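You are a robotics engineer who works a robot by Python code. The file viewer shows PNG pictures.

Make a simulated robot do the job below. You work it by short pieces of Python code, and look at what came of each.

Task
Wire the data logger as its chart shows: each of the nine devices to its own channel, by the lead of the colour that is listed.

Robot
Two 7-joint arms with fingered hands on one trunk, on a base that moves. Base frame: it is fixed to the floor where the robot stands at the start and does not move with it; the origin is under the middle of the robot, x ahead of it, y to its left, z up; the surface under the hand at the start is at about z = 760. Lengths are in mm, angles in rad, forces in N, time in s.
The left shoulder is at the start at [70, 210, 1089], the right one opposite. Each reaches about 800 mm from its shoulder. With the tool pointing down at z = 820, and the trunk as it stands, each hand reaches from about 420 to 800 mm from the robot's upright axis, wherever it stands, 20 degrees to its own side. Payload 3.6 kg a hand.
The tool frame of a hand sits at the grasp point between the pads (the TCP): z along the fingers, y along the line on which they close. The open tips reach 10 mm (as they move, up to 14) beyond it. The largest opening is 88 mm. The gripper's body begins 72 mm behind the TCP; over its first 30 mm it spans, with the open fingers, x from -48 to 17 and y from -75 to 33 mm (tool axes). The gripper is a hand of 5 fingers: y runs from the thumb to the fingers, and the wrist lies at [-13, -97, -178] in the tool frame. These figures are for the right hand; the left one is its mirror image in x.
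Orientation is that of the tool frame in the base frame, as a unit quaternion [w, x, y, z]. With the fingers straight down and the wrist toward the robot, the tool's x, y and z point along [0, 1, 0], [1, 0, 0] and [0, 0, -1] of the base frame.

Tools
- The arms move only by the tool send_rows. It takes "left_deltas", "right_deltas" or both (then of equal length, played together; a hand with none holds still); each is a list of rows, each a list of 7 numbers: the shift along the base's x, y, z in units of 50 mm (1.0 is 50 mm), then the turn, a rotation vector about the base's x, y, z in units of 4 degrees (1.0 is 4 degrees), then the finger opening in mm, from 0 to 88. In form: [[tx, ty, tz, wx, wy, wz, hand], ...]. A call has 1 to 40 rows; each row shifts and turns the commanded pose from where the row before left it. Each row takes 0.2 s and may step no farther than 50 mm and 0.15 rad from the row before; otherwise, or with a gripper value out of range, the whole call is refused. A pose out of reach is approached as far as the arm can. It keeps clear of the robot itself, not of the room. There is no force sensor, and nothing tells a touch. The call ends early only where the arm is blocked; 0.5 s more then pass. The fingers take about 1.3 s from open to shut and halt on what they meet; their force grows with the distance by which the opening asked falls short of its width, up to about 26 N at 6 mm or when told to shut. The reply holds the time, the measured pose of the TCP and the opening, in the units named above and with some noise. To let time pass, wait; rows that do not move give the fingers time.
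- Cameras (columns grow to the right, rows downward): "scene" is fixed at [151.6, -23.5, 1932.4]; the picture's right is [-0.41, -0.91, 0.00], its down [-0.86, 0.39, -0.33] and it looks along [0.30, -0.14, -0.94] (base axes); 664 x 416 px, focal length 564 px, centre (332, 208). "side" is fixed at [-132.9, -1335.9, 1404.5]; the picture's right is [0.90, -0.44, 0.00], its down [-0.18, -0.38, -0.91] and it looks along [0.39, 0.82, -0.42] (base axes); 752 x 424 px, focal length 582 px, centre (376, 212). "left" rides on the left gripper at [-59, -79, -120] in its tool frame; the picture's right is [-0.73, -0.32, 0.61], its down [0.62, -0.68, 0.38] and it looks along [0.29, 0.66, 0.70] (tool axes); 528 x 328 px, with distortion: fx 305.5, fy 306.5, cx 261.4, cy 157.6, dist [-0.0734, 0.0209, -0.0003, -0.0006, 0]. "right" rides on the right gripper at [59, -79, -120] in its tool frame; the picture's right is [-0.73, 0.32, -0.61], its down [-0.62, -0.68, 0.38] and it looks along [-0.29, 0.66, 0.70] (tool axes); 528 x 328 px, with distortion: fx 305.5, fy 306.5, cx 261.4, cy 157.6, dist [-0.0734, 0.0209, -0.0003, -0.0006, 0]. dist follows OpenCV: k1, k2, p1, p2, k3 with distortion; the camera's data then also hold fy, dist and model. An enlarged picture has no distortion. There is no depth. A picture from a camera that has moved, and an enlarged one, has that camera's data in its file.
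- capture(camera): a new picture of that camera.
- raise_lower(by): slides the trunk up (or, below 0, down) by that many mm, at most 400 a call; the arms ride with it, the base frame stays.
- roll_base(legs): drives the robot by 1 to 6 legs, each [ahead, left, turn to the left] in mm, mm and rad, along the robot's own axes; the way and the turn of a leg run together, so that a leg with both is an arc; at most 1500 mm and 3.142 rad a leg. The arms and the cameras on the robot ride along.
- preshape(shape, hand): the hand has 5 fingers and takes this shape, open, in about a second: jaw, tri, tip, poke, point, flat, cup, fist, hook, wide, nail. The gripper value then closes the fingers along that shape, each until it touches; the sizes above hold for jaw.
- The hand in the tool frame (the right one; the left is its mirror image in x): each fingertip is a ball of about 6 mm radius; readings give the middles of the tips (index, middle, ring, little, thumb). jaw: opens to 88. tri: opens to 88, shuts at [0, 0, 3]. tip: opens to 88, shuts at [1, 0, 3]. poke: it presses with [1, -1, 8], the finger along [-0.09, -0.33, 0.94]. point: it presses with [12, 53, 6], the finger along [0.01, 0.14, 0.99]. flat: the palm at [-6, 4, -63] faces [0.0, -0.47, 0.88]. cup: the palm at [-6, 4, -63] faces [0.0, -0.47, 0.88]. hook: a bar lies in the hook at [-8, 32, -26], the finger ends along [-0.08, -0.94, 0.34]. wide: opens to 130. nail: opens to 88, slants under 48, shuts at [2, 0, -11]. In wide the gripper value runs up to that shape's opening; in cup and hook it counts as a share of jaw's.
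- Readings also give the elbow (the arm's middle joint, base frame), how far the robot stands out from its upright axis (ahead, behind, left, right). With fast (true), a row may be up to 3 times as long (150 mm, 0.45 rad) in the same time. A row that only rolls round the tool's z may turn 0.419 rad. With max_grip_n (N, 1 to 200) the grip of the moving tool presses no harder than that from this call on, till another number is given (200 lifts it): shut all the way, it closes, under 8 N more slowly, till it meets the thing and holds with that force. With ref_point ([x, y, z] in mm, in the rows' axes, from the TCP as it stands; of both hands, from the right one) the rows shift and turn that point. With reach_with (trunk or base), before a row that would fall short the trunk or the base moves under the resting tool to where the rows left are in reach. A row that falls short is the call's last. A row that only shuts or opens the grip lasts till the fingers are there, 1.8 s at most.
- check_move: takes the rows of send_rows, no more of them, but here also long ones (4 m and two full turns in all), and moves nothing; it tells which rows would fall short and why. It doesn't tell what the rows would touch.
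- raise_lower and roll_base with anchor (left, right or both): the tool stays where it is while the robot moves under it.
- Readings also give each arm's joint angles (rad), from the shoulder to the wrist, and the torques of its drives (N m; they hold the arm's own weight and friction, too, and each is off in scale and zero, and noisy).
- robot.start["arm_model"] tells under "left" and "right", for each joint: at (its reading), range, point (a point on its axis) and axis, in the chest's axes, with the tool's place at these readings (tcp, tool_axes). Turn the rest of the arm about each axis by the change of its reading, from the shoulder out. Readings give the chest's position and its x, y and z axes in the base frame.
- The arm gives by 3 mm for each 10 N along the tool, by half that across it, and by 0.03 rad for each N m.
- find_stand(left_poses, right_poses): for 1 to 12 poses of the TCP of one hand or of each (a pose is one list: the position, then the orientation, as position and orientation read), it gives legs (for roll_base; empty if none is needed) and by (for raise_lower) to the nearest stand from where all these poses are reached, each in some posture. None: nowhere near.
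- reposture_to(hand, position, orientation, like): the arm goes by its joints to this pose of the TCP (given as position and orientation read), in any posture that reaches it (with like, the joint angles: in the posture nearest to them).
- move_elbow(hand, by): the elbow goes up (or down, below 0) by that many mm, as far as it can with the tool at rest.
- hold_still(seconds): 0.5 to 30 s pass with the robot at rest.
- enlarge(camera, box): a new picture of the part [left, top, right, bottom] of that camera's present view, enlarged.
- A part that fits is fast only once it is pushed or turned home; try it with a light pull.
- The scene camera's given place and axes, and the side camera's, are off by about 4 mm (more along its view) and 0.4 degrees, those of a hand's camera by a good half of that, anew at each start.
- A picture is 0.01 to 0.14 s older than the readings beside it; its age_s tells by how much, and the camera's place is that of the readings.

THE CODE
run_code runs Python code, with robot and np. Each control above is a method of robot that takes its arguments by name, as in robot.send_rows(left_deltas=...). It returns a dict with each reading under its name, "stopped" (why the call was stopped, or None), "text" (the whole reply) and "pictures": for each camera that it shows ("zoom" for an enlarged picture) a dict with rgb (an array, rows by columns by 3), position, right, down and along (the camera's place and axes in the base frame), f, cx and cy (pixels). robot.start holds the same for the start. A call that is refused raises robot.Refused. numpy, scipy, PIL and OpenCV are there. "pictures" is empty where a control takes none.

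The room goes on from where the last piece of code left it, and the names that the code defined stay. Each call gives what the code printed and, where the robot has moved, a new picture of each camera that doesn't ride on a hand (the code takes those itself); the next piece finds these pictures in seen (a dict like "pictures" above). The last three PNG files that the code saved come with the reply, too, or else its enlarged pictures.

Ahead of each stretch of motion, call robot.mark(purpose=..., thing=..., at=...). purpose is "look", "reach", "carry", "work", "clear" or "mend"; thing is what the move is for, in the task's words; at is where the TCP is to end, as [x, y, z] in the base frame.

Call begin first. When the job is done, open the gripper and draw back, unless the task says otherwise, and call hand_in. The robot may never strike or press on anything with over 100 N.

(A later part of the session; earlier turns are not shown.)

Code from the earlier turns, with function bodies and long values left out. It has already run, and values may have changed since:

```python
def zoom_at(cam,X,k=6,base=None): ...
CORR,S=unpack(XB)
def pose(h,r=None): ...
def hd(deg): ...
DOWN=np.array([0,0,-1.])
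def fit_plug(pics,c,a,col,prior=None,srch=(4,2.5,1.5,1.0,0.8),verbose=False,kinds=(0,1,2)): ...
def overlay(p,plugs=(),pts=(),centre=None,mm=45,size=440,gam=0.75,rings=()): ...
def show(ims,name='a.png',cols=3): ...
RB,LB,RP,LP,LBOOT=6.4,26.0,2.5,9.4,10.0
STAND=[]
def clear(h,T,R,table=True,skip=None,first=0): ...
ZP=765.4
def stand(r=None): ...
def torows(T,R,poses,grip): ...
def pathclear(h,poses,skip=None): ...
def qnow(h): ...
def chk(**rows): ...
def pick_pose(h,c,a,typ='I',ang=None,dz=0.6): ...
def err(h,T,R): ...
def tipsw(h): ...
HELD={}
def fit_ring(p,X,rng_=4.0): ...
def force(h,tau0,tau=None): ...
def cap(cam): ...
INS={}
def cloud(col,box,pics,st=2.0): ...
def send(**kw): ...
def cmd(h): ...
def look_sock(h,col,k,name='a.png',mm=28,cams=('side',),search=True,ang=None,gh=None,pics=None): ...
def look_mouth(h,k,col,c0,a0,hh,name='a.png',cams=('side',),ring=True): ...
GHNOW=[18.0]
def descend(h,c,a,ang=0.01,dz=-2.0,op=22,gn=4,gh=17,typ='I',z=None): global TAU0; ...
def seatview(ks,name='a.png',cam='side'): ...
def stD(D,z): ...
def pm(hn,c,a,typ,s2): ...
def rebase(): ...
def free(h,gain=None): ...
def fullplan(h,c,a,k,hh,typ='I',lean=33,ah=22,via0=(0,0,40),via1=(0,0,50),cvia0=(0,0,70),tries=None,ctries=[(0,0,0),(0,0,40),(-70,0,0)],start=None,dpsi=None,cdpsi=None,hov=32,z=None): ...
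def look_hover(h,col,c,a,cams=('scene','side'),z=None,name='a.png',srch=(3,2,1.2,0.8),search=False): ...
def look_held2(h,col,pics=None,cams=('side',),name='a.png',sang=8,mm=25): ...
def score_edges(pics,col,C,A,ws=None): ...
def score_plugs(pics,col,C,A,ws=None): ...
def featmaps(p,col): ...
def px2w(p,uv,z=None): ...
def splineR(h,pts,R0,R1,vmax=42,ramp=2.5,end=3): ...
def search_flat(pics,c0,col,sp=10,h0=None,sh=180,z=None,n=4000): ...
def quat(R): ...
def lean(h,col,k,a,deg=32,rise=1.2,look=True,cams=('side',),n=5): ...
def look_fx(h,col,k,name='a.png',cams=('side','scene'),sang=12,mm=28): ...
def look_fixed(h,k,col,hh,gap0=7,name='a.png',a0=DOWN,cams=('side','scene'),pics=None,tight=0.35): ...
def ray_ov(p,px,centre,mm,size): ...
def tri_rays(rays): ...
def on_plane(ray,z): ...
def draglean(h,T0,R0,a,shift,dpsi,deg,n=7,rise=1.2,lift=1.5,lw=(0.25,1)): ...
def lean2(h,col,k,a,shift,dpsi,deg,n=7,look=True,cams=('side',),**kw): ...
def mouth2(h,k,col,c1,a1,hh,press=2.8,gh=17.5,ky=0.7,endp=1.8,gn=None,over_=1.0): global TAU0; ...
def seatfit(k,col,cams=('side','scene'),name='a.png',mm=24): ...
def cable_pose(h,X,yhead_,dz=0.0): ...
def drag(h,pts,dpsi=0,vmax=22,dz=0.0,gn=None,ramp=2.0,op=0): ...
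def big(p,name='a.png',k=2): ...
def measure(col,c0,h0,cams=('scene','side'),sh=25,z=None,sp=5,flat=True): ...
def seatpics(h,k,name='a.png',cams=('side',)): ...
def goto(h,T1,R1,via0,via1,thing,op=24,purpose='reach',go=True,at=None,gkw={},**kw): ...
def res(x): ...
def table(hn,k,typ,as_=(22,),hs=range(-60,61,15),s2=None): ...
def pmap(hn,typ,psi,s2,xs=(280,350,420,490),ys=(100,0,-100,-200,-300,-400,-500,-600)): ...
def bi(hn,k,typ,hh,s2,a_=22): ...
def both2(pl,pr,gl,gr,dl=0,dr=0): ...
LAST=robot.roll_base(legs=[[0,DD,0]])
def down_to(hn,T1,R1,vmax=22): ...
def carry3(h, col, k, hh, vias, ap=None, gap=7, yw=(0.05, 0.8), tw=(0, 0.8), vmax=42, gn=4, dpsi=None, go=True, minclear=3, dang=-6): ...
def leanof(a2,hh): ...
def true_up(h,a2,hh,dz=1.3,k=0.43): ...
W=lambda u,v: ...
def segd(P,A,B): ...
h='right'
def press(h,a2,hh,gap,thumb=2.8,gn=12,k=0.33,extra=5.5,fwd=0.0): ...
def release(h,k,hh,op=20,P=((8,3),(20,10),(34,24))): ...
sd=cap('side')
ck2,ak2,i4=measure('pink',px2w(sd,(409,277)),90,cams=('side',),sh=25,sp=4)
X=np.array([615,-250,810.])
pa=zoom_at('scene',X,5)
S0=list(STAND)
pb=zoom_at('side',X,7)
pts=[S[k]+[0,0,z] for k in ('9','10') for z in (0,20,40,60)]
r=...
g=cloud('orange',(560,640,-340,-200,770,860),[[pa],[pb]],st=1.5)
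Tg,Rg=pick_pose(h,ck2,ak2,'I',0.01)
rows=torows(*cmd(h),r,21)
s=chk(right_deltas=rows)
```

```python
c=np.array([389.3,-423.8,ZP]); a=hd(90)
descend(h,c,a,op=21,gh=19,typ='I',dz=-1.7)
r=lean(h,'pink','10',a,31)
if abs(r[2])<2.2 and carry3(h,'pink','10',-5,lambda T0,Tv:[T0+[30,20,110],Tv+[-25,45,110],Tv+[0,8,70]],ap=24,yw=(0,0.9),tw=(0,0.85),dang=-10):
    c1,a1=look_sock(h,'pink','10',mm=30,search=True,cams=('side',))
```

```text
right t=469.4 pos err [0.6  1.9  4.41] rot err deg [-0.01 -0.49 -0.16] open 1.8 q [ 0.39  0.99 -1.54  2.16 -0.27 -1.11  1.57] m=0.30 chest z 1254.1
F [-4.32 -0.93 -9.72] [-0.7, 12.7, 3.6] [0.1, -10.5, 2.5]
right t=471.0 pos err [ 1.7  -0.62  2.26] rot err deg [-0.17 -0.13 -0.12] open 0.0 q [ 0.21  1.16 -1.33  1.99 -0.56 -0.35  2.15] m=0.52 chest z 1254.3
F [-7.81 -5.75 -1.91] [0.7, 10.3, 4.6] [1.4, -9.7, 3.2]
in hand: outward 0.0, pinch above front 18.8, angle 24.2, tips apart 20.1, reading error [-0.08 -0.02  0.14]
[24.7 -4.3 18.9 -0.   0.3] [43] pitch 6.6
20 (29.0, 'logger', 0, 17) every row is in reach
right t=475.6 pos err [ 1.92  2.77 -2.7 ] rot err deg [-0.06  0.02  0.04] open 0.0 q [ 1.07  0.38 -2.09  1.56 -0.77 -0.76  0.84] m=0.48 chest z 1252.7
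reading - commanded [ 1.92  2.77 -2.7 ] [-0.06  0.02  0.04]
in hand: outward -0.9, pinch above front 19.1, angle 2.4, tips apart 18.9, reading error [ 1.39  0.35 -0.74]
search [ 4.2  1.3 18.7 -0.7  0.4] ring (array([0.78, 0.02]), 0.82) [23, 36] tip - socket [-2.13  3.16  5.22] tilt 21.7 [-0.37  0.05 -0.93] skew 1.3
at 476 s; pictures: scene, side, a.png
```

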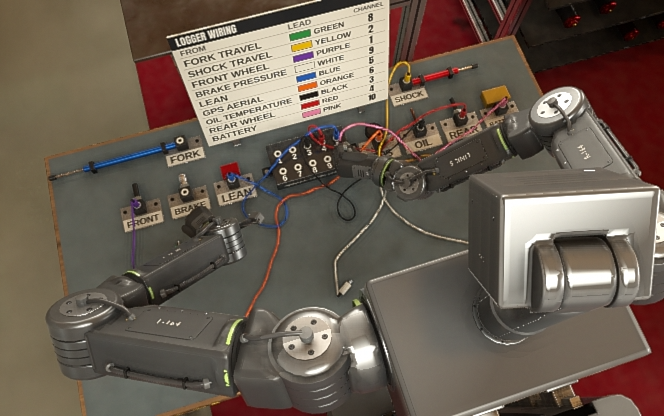

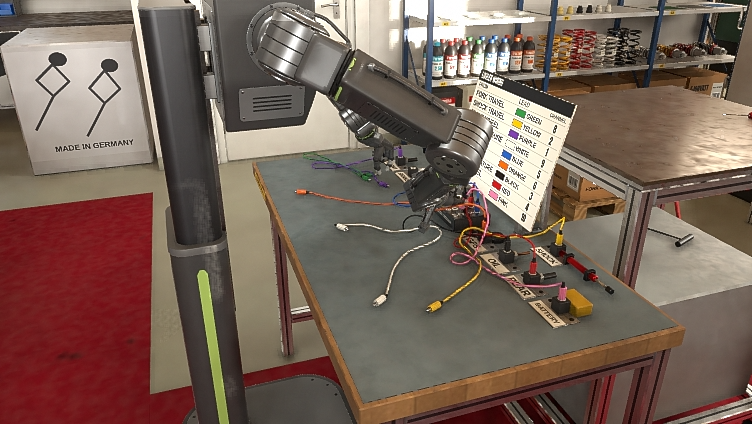

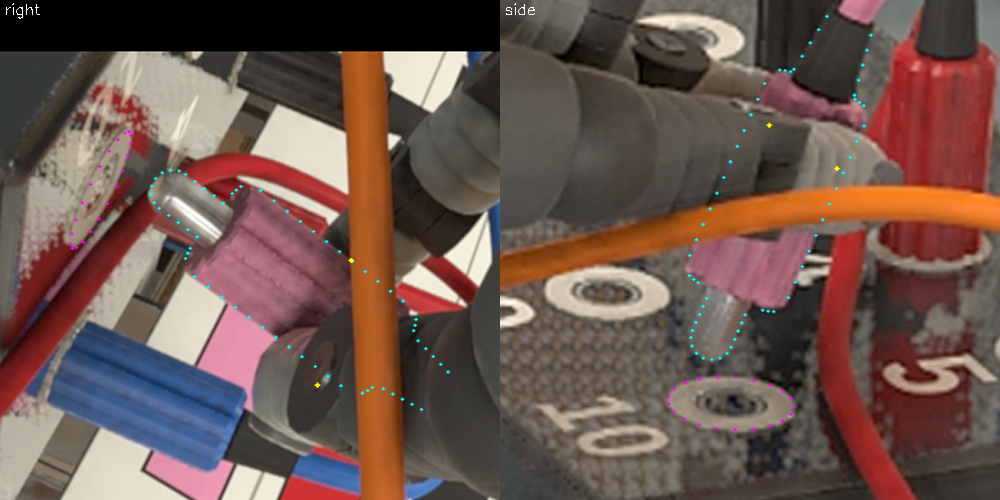

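```python
def settle_press(h,k,col,hh,a2,ring=False,thumb=3.0,gn=14,cams=('side',),lim=3.6,extra=6.5):
    ln=leanof(a2,hh)
    if np.abs(ln).max()>2.5:
        true_up(h,a2,hh); c2,a2=look_mouth(h,k,col,S[k]+[0,0,13+6.5],DOWN,hh,ring=ring,name='b.png',cams=cams); ln=leanof(a2,hh)
    if np.abs(ln).max()<lim and INS['gap']<7.8:
        press(h,a2,hh,INS['gap'],thumb=thumb,gn=gn,extra=extra); seatpics(h,k,cams=cams)
    return a2
mouth2(h,'10','pink',c1,a1,-5,press=3.4,gh=19,ky=1.0,over_=1.15)
GHNOW[0]=18.5; c2,a2=look_mouth(h,'10','pink',S['10']+[0,0,13+6.5],DOWN,-5,ring=False)
```

```text
moved [-9.67 -1.52 -8.41] F [-2.47 -1.23  1.  ] [1.3, 8.6, 6.0] [-0.2, -10.1, 3.9]
 [24, 33] gap 8.1 tip off (d,left) -10.3 1.1 lean (d,left) deg [ 14.1 -10.4]
in hand: outward 0.0, pinch above front 18.7, angle 9.5, tips apart 18.9, reading error [-0.63 -0.31  0.01]
at 478 s; pictures: scene, side, a.png
```

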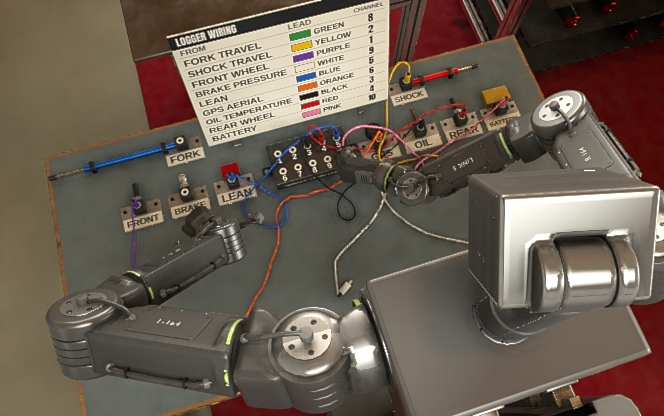

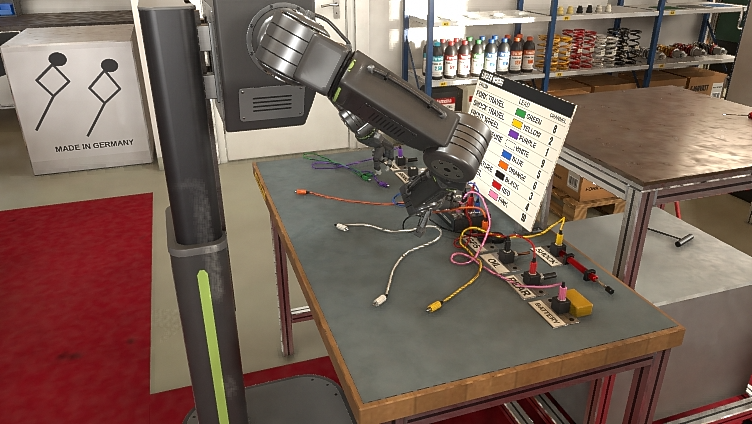

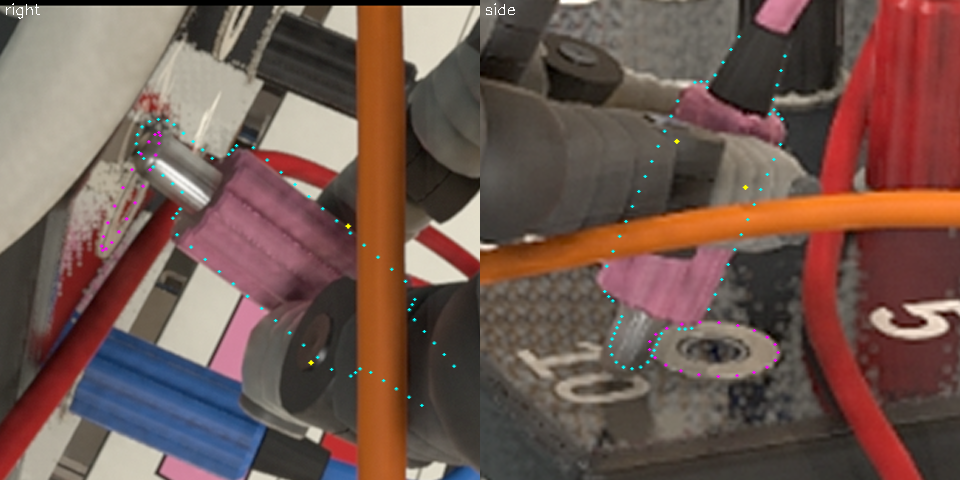

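```python
pics=INS['pics']; X=S['10']+[0,0,14]
B,e=tri_rays([ray_ov(pics[0],(157,153),X,28,480),ray_ov(pics[1],(631-480,347),X,28,480)]); Fc,e2=tri_rays([ray_ov(pics[0],(205,193),X,28,480),ray_ov(pics[1],(652-480,296),X,28,480)])
print(B-S['10'],e,Fc-S['10'],e2,pose(h)[0]-cmd(h)[0])
a0=np.array([-0.33,0.1,-0.94]); a0/=np.linalg.norm(a0); c0=B-a0*(LB/2+LP-2.5)
c1,a1,info=fit_plug(pics,c0,a0,'pink',prior=lambda c2,a2:list((c2+a2*(LB/2+LP-2.5)-B)/0.8)+list((a2-a0)/0.15),srch=(2,1.5,1.2,0.8)); print(info,a1,'ball',c1+a1*(LB/2+LP-2.5)-S['10'])
show([overlay(p,[(c1,a1)],centre=X,mm=28,rings=[S['10']],size=480) for p in pics])
```

```text
[-11.43   0.01   2.38] [0.21, 0.21] [-9.63 -1.06  8.98] [0.25, 0.25] [-0.3  -0.5   0.18]
[27, 37] [-0.29  0.16 -0.95] ball [-11.6    0.67   1.94]
at 478 s; pictures: a.png
```

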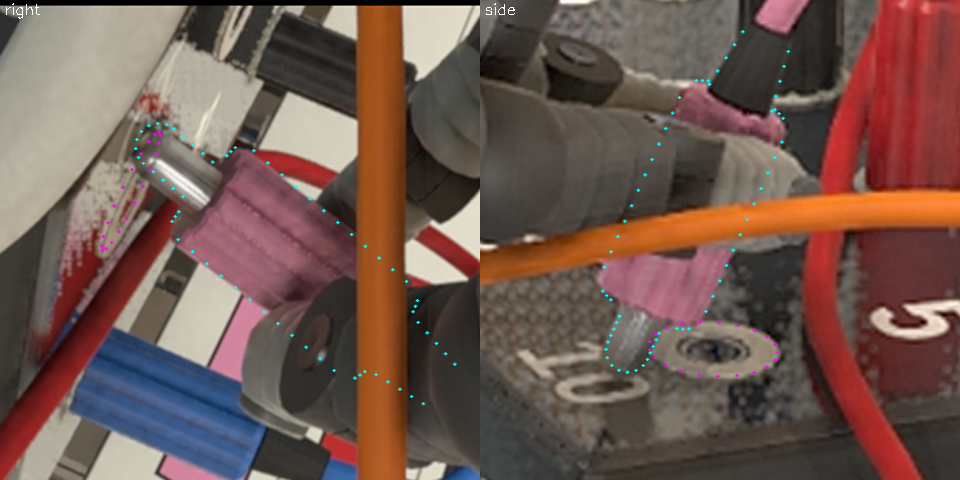

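```python
robot.mark(purpose='mend',thing='pink plug into channel 10',at=(S['10']+[0,0,24]).round(0).tolist())
T0,R0=cmd(h); e=np.array([11.6,-0.4,0]); TAU0=LAST[h+'_joint torques']
ds=[e*0.1+[0,0,3.0],e*0.6+[0,0,4.0],e+[0,0,3.0],e+[0,0,-0.5],e+[0,0,-4.0]]
send(right_deltas=torows(T0,R0,[(T0+x,R0) for x in ds],0)); print(pose(h)[0]-cmd(h)[0],force(h,TAU0))
GHNOW[0]=18.7; c2,a2=look_mouth(h,'10','pink',S['10']-a1*(13+7.5),a1,-5,ring=False)
```

```text
[2.6  0.9  1.38] [ 0.04  0.01 -3.32]
 [23, 29] gap 6.6 tip off (d,left) 0.6 -0.5 lean (d,left) deg [24.8  2.3]
in hand: outward -0.9, pinch above front 19.7, angle -1.7, tips apart 18.7, reading error [ 2.61  1.28 -0.03]
at 479 s; pictures: scene, side, a.png
```

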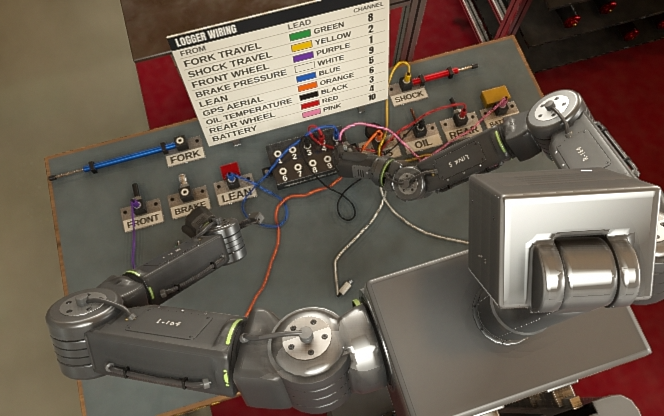

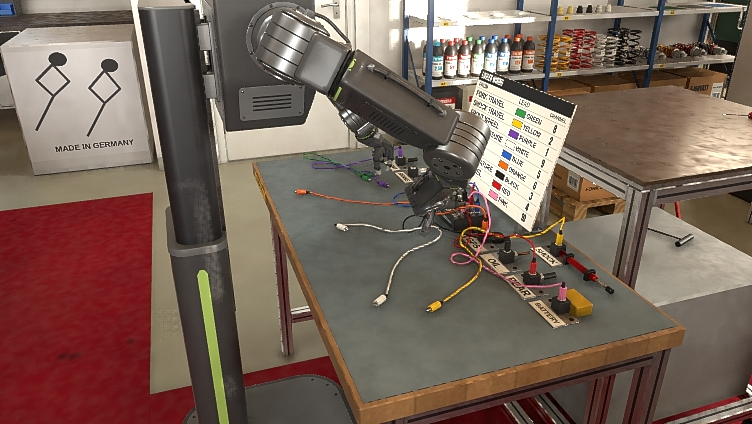

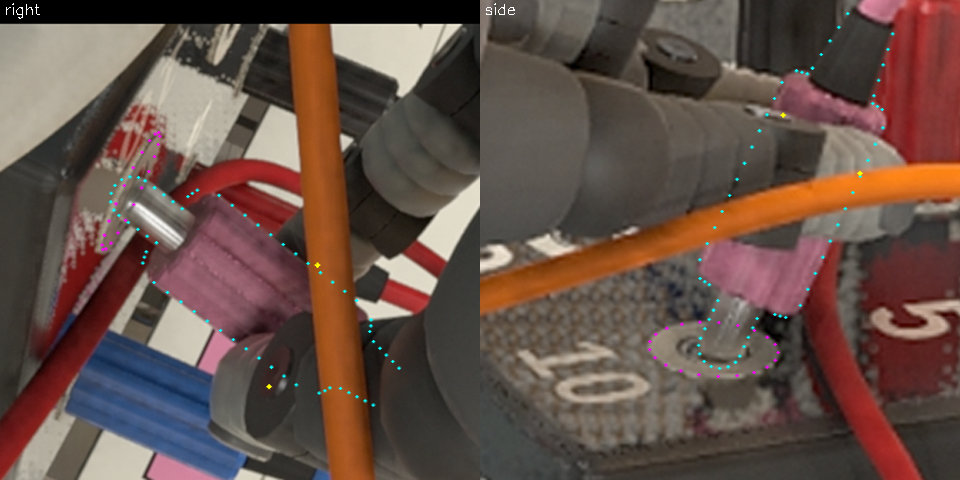

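```python
robot.mark(purpose='work',thing='pink plug into channel 10',at=(S['10']+[0,0,18]).round(0).tolist())
d=hd(-5); y=np.cross([0,0,1],d); T0,R0=cmd(h); u=-d*12.2-y*0.8
ds=[u*s+[0,0,z] for s,z in ((0.1,-0.8),(0.35,-0.5),(0.65,-0.2),(0.9,-0.4),(1,-1.2))]
send(right_deltas=torows(T0,R0,[(T0+x,R0) for x in ds],0)); print(pose(h)[0]-cmd(h)[0],force(h,TAU0))
c2,a2=look_mouth(h,'10','pink',S['10']+[0,0,13+6.5],DOWN,-5,ring=False)
```

```text
[-0.07  2.33  0.18] [-2.64 -2.66 -3.37]
 [12, 14] gap 1.0 tip off (d,left) 0.4 0.5 lean (d,left) deg [-4.1  2.7]
in hand: outward -1.6, pinch above front 21.3, angle 28.0, tips apart 19.7, reading error [ 4.98  2.39 -0.11]
at 480 s; pictures: scene, side, a.png
```

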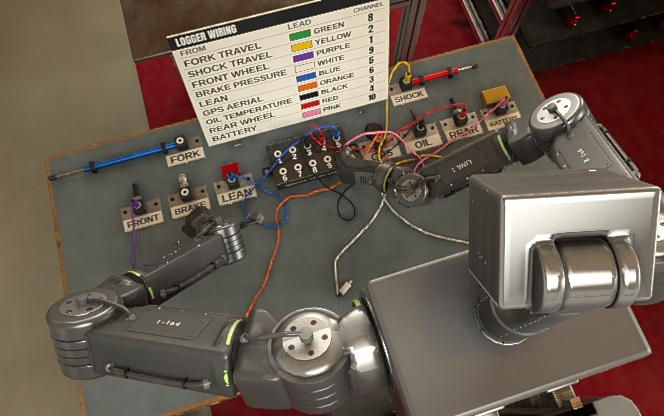

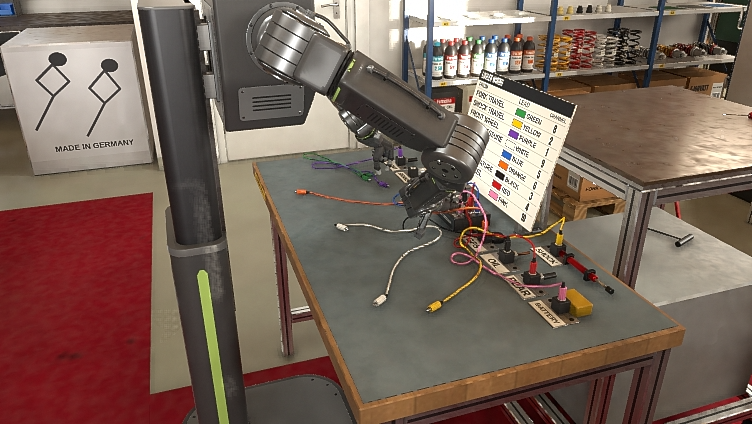

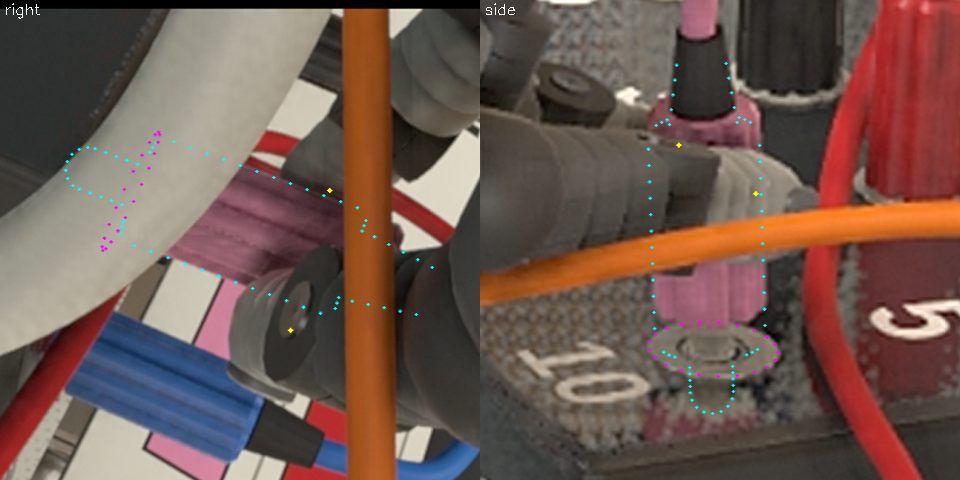

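```python
X=S['10']+[0,0,24]; pp=[zoom_at('side',X,8),zoom_at('scene',X,6)]
show([overlay(p,[(S['10']+[0,0,18.5],DOWN)],pts=[S['10']+[0,0,41.5]],centre=X,mm=28,rings=[S['10']],size=560) for p in pp])
```

```text
at 480 s; pictures: a.png
```

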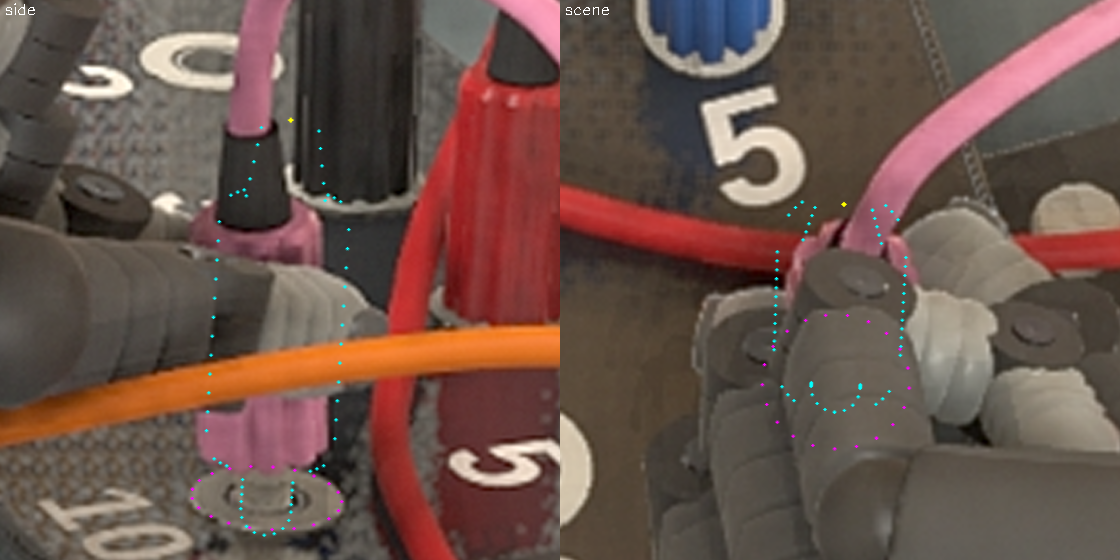

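```python
a2=np.array([0.1,0,-1.]); a2/=np.linalg.norm(a2); T0,R0=cmd(h)
send(right_deltas=torows(T0,R0,[(T0+d*2.3+[0,0,-0.5],R0)],0))
press(h,np.array([0,0,-1.]),-5,5.5,thumb=3.0,gn=14,extra=6.5,fwd=0.6); seatpics(h,'10',cams=('side','scene'))
```

```text
F [ -4.09  -5.17 -12.04] [0.1, 9.6, 5.2] [-4.4, -8.1, 1.6] reading - commanded [-0.1   3.87  4.08]
at 482 s; pictures: scene, side, a.png
```

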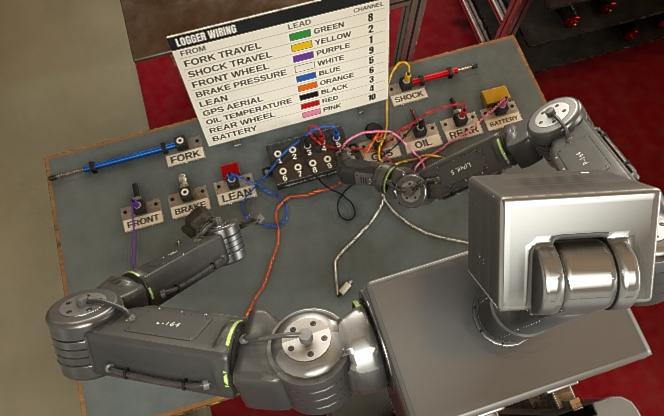

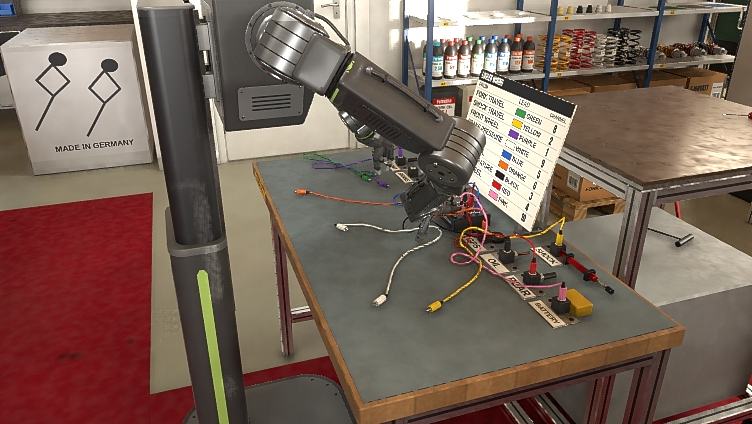

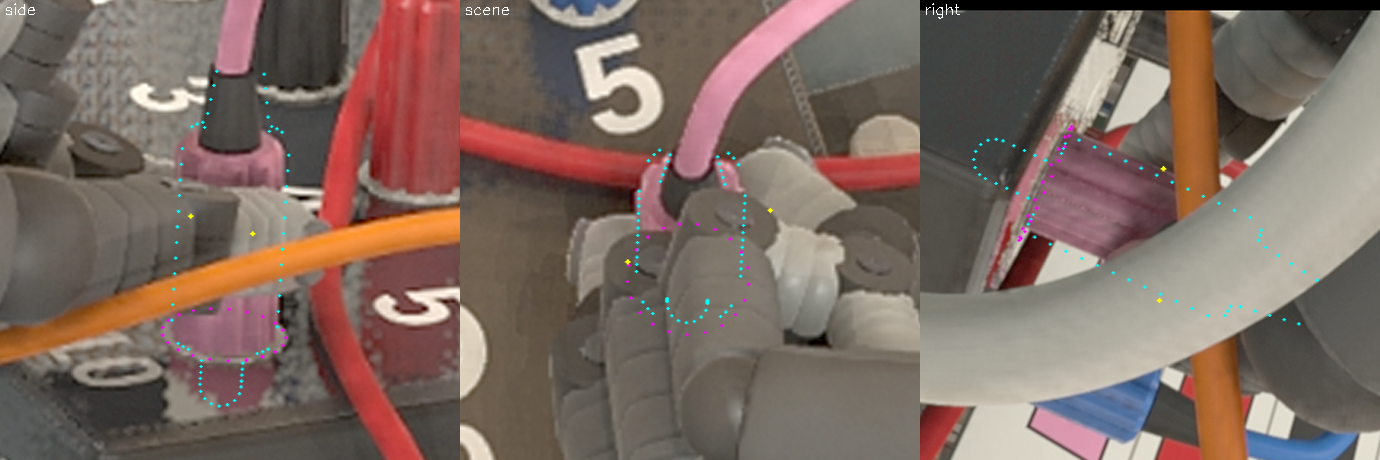

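```python
release(h,'10',-5,op=20,P=((8,4),(20,16),(34,38),(46,62))); seatview(['10','4','5','gps','oil','rear'])
big(zoom_at('side',[480,-430,780],3.2),'b.png',1.8); big(zoom_at('scene',[600,-380,790],2.6),'c.png')
```

```text
[6.8, 6.8, 10.8, 22.8, 46.1, 72.4]
reading - commanded [ 1.32  2.69 -1.7 ] [-0.04  0.17  0.03]
at 484 s; pictures: scene, side, a.png, b.png, c.png
```

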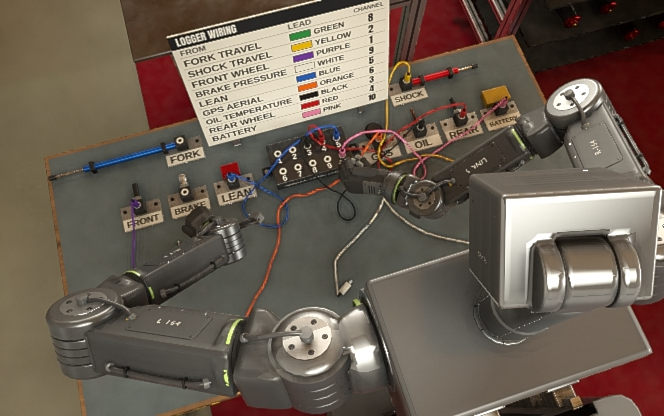

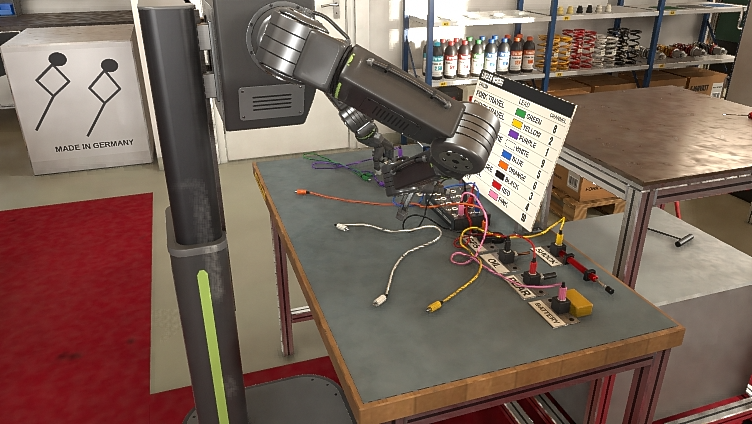

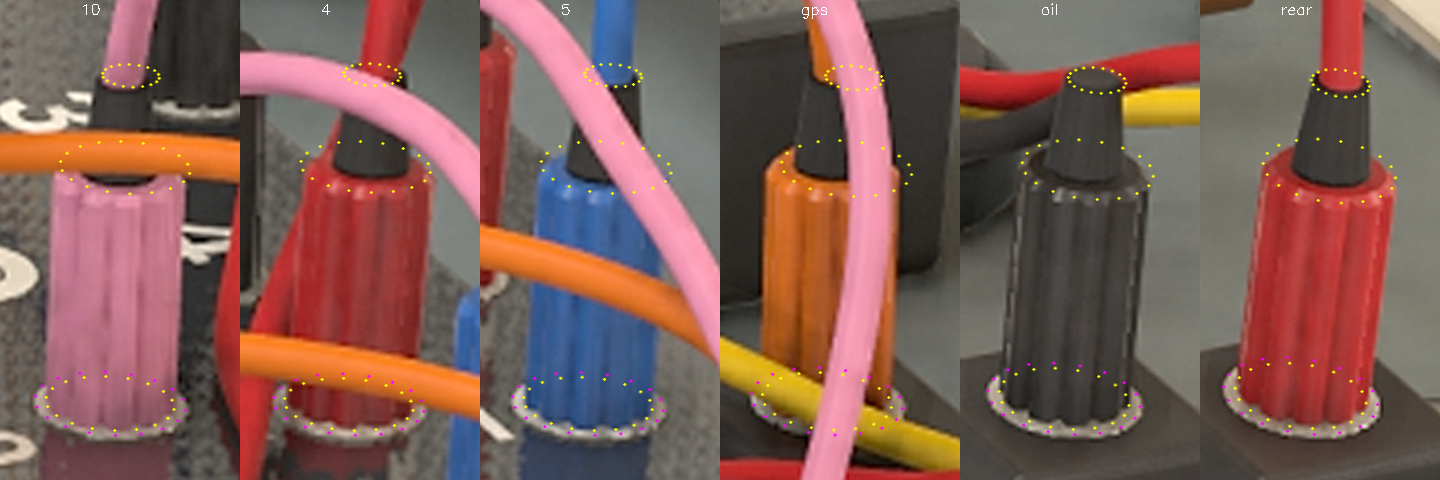

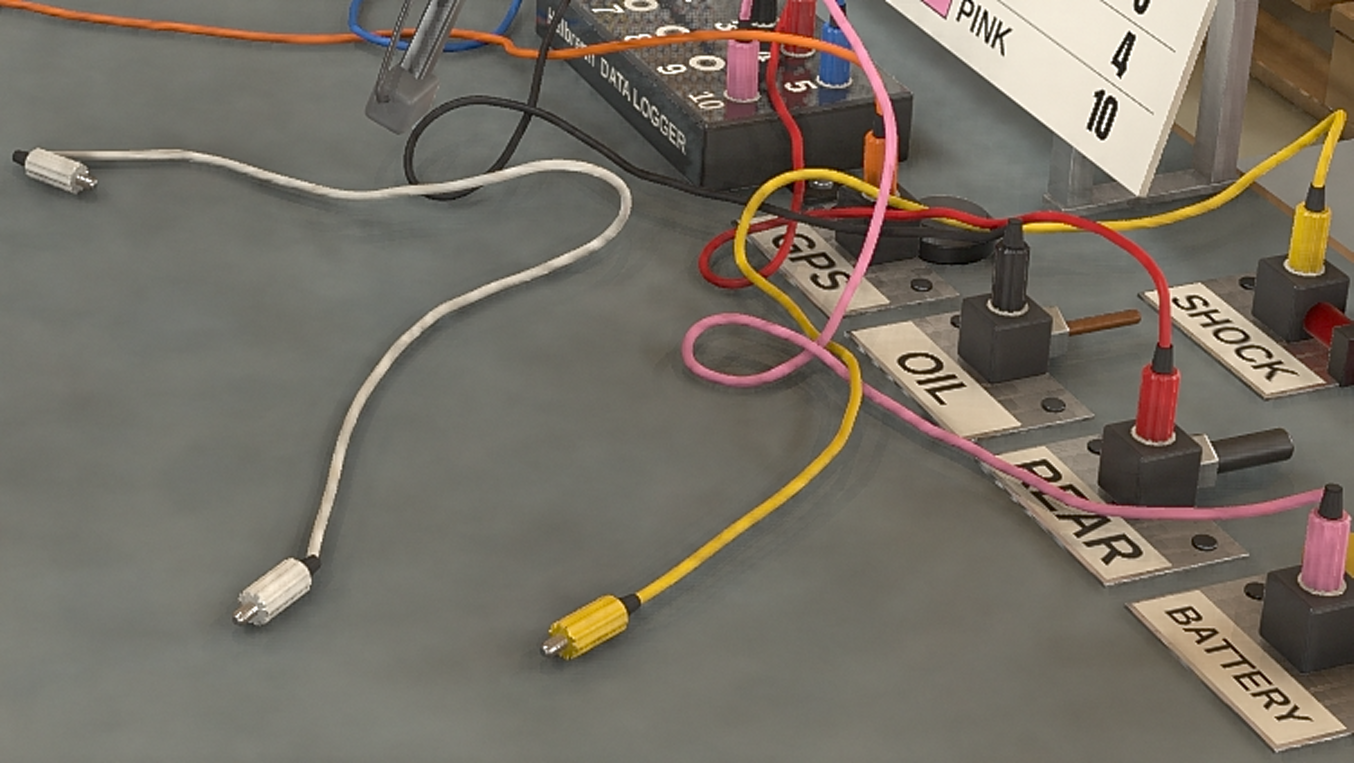

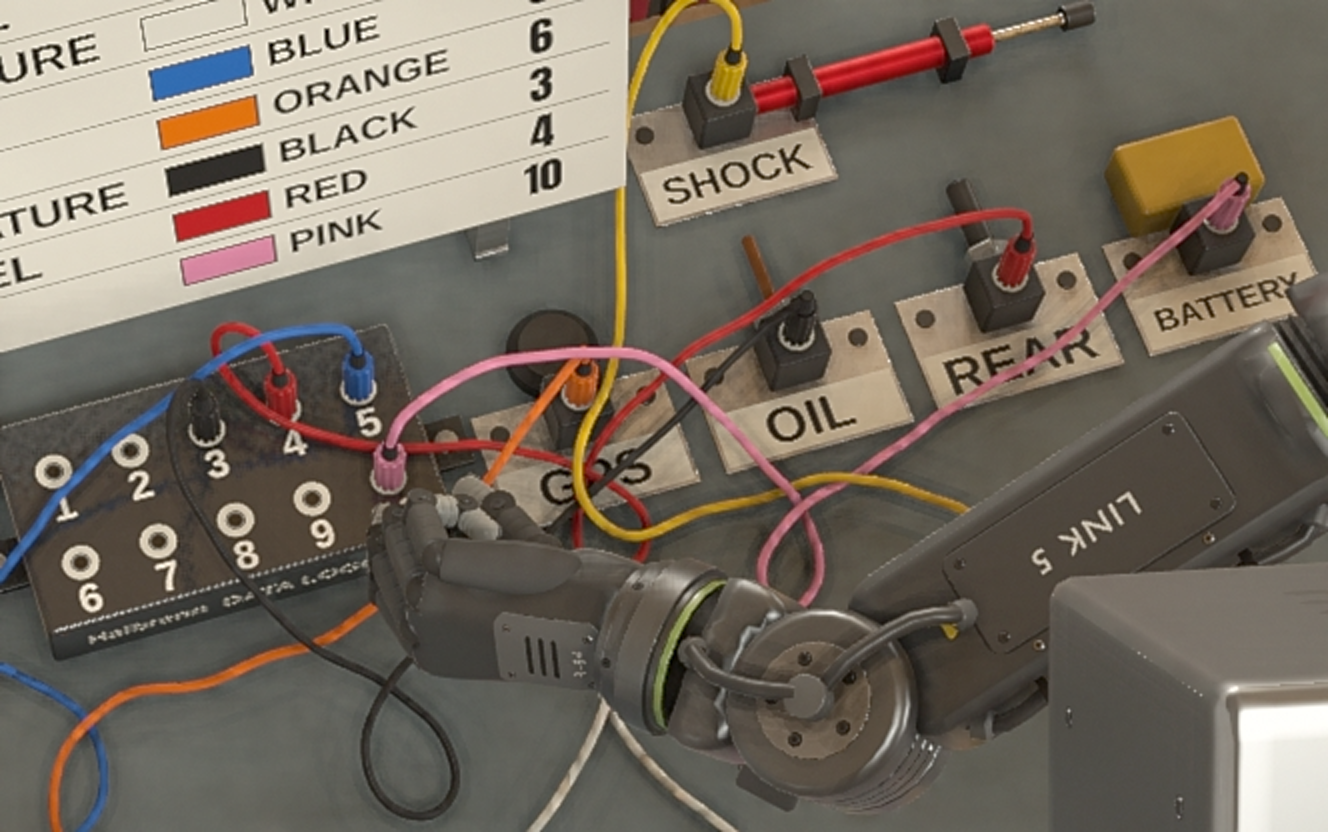

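```python
sd=cap('side'); cw2,aw2,i2=measure('white',px2w(sd,(380,300)),-145,cams=('side',),sh=25,sp=3); cy2,ay2,i3=measure('yellow',px2w(sd,(435,306)),-160,cams=('side',),sh=25,sp=3); show(i2+i3)
print(qnow(h).round(2))
r=fullplan(h,cw2,aw2,'9',-18,'I',lean=31,ah=24,via0=(-80,-20,30),via1=(20,0,70),cvia0=(20,0,110),ctries=[(0,0,0),(0,0,60)])
```

```text
white [ 294.75 -472.67  766.49] -149.9 [50]
yellow [ 379.31 -537.59  766.49] -162.5 [41]
[ 1.11  0.45 -2.12  1.86 -0.66 -0.93  0.66]
right rows 13 dp (0.24, 3.65) clear (41.6, 'table', 7, 10) (0, 0, -60) (0, 1)
pick q [   0.9     1.16   -1.92    1.98    1.67   -0.73   -1.68  236.57 -721.84 1150.99    0.54] lean q [   1.1     0.81   -2.13    1.7     1.95   -1.07   -1.42  330.63 -667.94 1133.93    0.35]
right rows 17 dp (0.29, 2.56) clear (11.5, 'plug 10', 7, 14) (0, 0, 0) (0, 1)
end clear (6.5, 'plug 10', 8) 20 every row is in reach
at 484 s; pictures: scene, side, a.png
```

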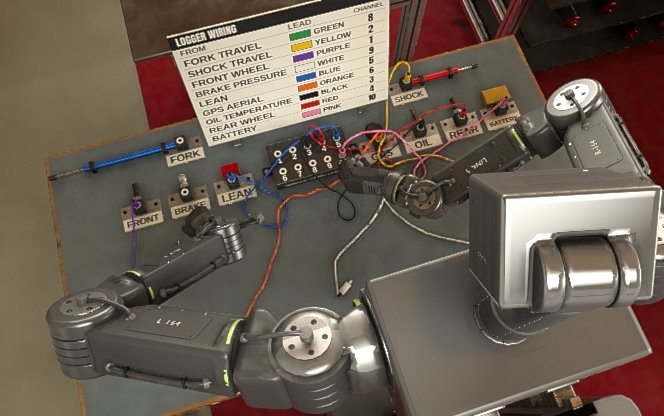

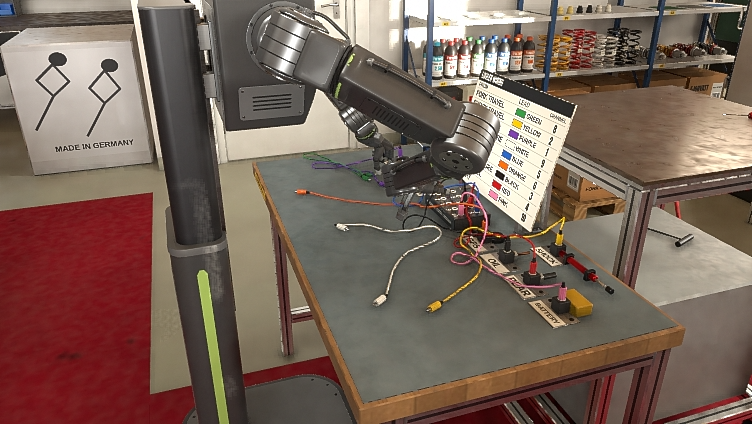

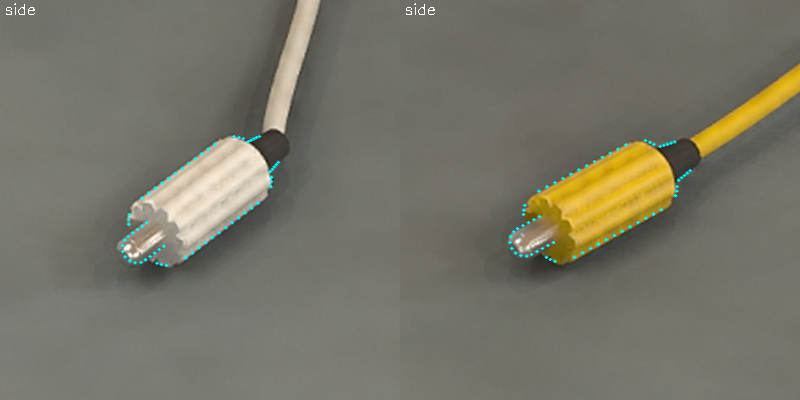

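```python
Tg,Rg=pick_pose(h,cw2,aw2,'I',0.01); print(pathclear(h,r))
rows=torows(*cmd(h),r,21); s=chk(right_deltas=rows); print(s)
if s.endswith('every row is in reach'):
    robot.mark(purpose='reach',thing='white plug (for channel 9)',at=Tg.round(0).tolist()); send(right_deltas=rows); err(h,*r[-1]); free(h)
    ch,ah,cw,aw=look_hover(h,'white',cw2,aw2,cams=('side',),search=True)
```

```text
(32.9, 'table', 7, 12)
every row is in reach
right t=487.6 pos err [ 1.57 -2.73 -1.69] rot err deg [ 0.2  -0.31 -0.18] open 21.9 q [ 1.3   1.15 -2.33  2.07  1.78 -0.62 -1.68] m=0.23 chest z 1253.8
reading - commanded [ 1.57 -2.73 -1.69] [ 0.2  -0.31 -0.18]
hand [ 294.71 -469.91  766.49] -153.8 [40] moved [-0.35  1.01  0.  ]
fixed [ 294.73 -472.67  766.5 ] -149.4 [48]
at 488 s; pictures: scene, side, a.png
```

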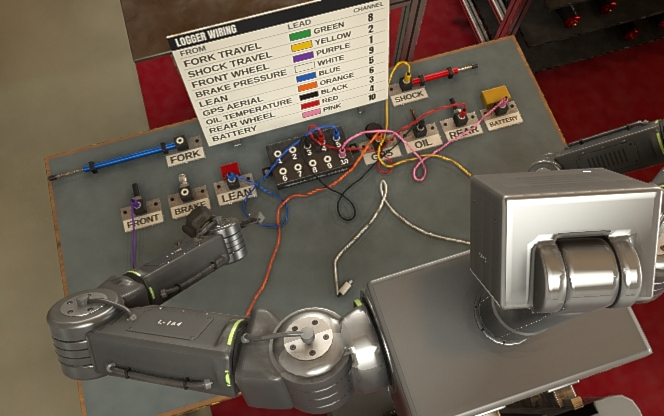

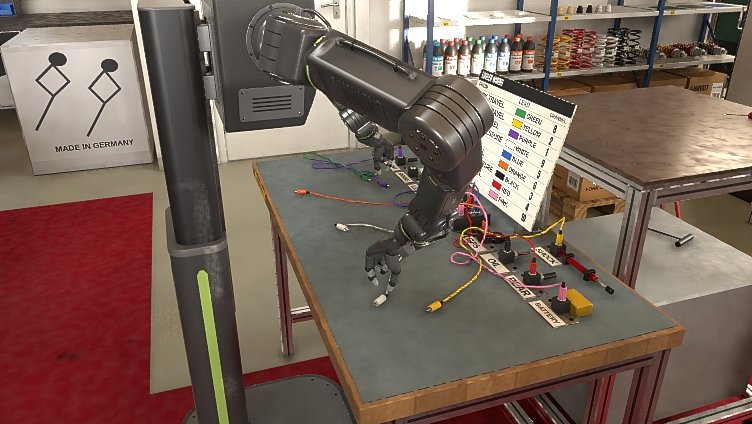

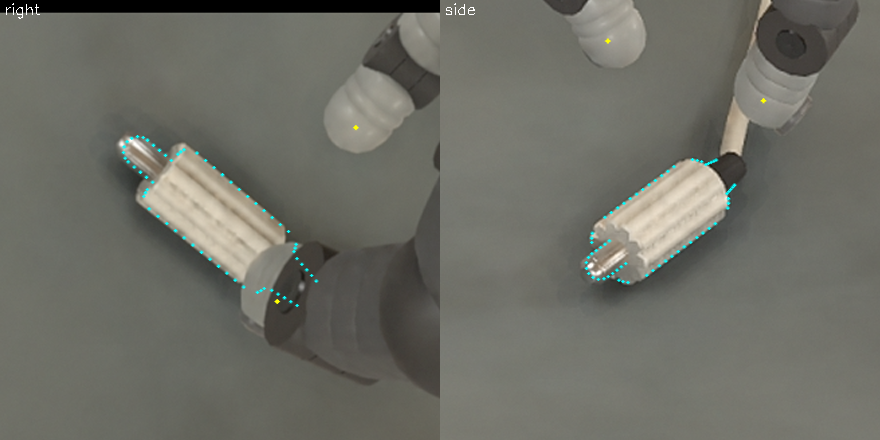

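```python
c=np.array([294.3,-470.9,ZP]); a=hd(-151)
descend(h,c,a,op=21,gh=19,typ='I',dz=-1.2)
r=lean(h,'white','9',a,31)
if abs(r[2])<2.5 and carry3(h,'white','9',-18,lambda T0,Tv:[T0+[30,10,120],Tv+[-40,10,110],Tv+[-2,2,65]],ap=24,yw=(0,0.85),tw=(0,0.8),dang=-14):
    c1,a1=look_sock(h,'white','9',mm=30,search=True,cams=('side',))
```

```text
right t=489.5 pos err [-0.63 -0.39  1.71] rot err deg [0.12 0.02 0.07] open 9.9 q [ 1.09  1.1  -2.17  1.97  1.75 -0.61 -1.7 ] m=0.40 chest z 1254.5
F [ 1.1  -1.49 -0.75] [0.2, 10.5, 4.1] [-0.1, -11.4, 2.8]
right t=491.0 pos err [ 0.4  -1.    2.16] rot err deg [ 0.17  0.18 -0.1 ] open 10.7 q [ 1.11  0.79 -2.15  1.68  1.98 -1.04 -1.42] m=0.38 chest z 1254.9
F [ 2.5  -2.41  2.89] [1.0, 9.7, 3.0] [0.8, -11.3, 1.7]
in hand: outward -0.3, pinch above front 19.4, angle 20.9, tips apart 21.0, reading error [ 0.04 -0.04  0.09]
[23.3  5.8 19.2  0.2  0.3] [31] pitch 10.2
18 (5.7, 'plug 10', 9, 15) every row is in reach
right t=495.9 pos err [ 0.52 -1.2  -2.18] rot err deg [-0.33  0.09  0.36] open 10.0 q [ 0.61  0.28 -1.48  1.48 -0.69 -0.75  0.26] m=0.66 chest z 1254.4
reading - commanded [ 0.52 -1.2  -2.18] [-0.33  0.09  0.36]
in hand: outward 1.7, pinch above front 18.1, angle 18.1, tips apart 21.0, reading error [ 2.13  0.5  -0.03]
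search [18.4  9.3 18.   3.1  0.2] ring (array([-2.5 , -3.82]), 0.67) [11, 23] tip - socket [10.86  0.86  5.06] tilt 10.2 [-0.05  0.17 -0.98] skew 8.8
at 496 s; pictures: scene, side, a.png
```

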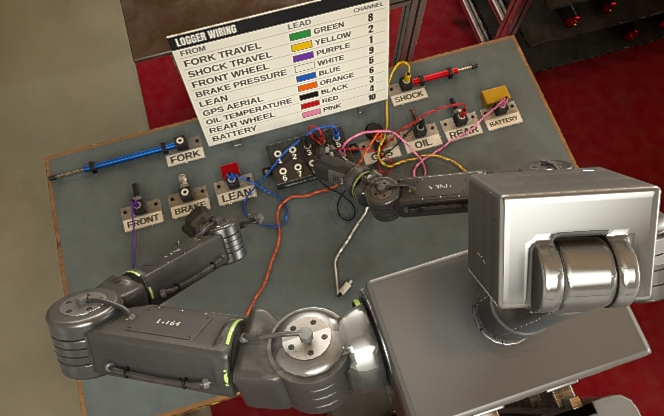

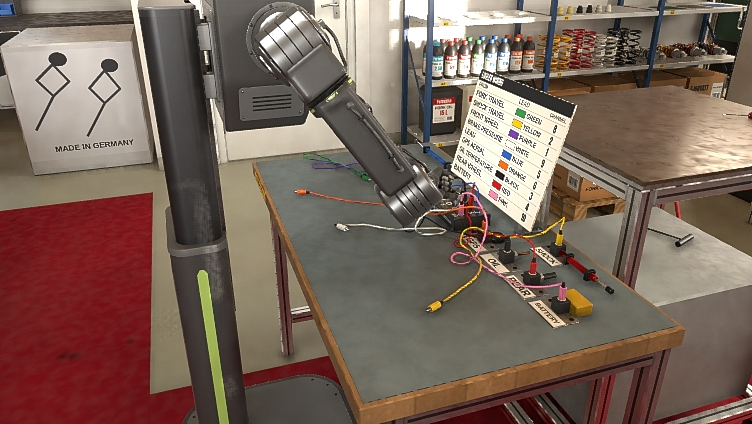

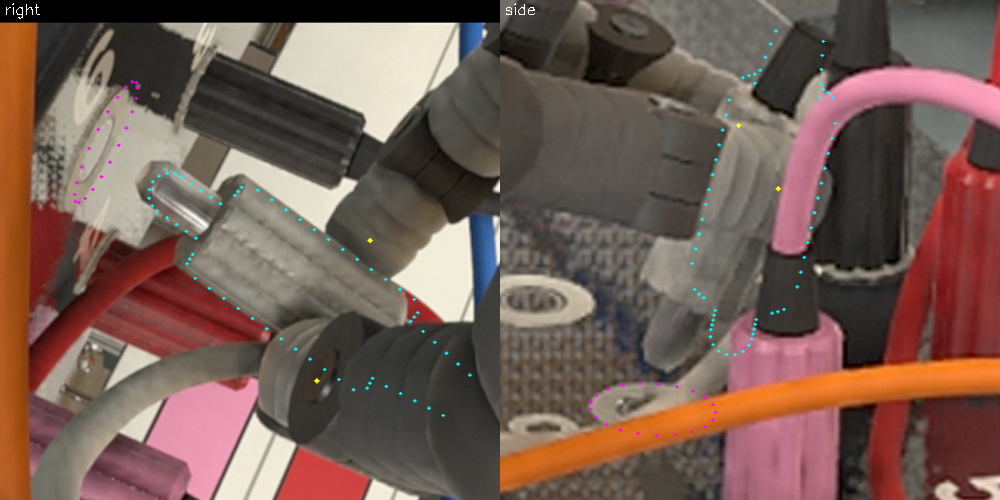

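```python
h='right'; k='9'; hh=-18; col='white'
Xc=S[k]+[0,0,16]
pp=[zoom_at(h,Xc,3),zoom_at('side',Xc,8),zoom_at('scene',Xc,8)]
print(fit_ring(pp[0],S[k],4.0)); pp[0].pop('dpos',None)
ims=[overlay(p,[],pts=tipsw(h),centre=Xc,mm=32,size=640,rings=[S[k]],gam=1.0) for p in pp]
show(ims[:2],'a.png'); show([ims[2],overlay(pp[0],[],centre=Xc,mm=32,size=640,gam=1.3)],'b.png')
print(pose(h),cmd(h)[0],LAST[h+'_fingertips'])
```

```text
(array([-2.86, -3.1 ]), 0.66)
(array([ 634.7, -226.8,  828.2]), array([[-0.39,  0.3 ,  0.87],
       [ 0.12,  0.95, -0.28],
       [-0.91, -0.01, -0.41]])) [ 634.31 -225.9   829.84] [[1.0, 9.7, 3.0], [-7.3, -4.1, -45.7], [-20.9, -4.8, -52.3], [-30.8, -5.0, -56.7], [0.8, -11.3, 1.7]]
at 496 s; pictures: a.png, b.png
```

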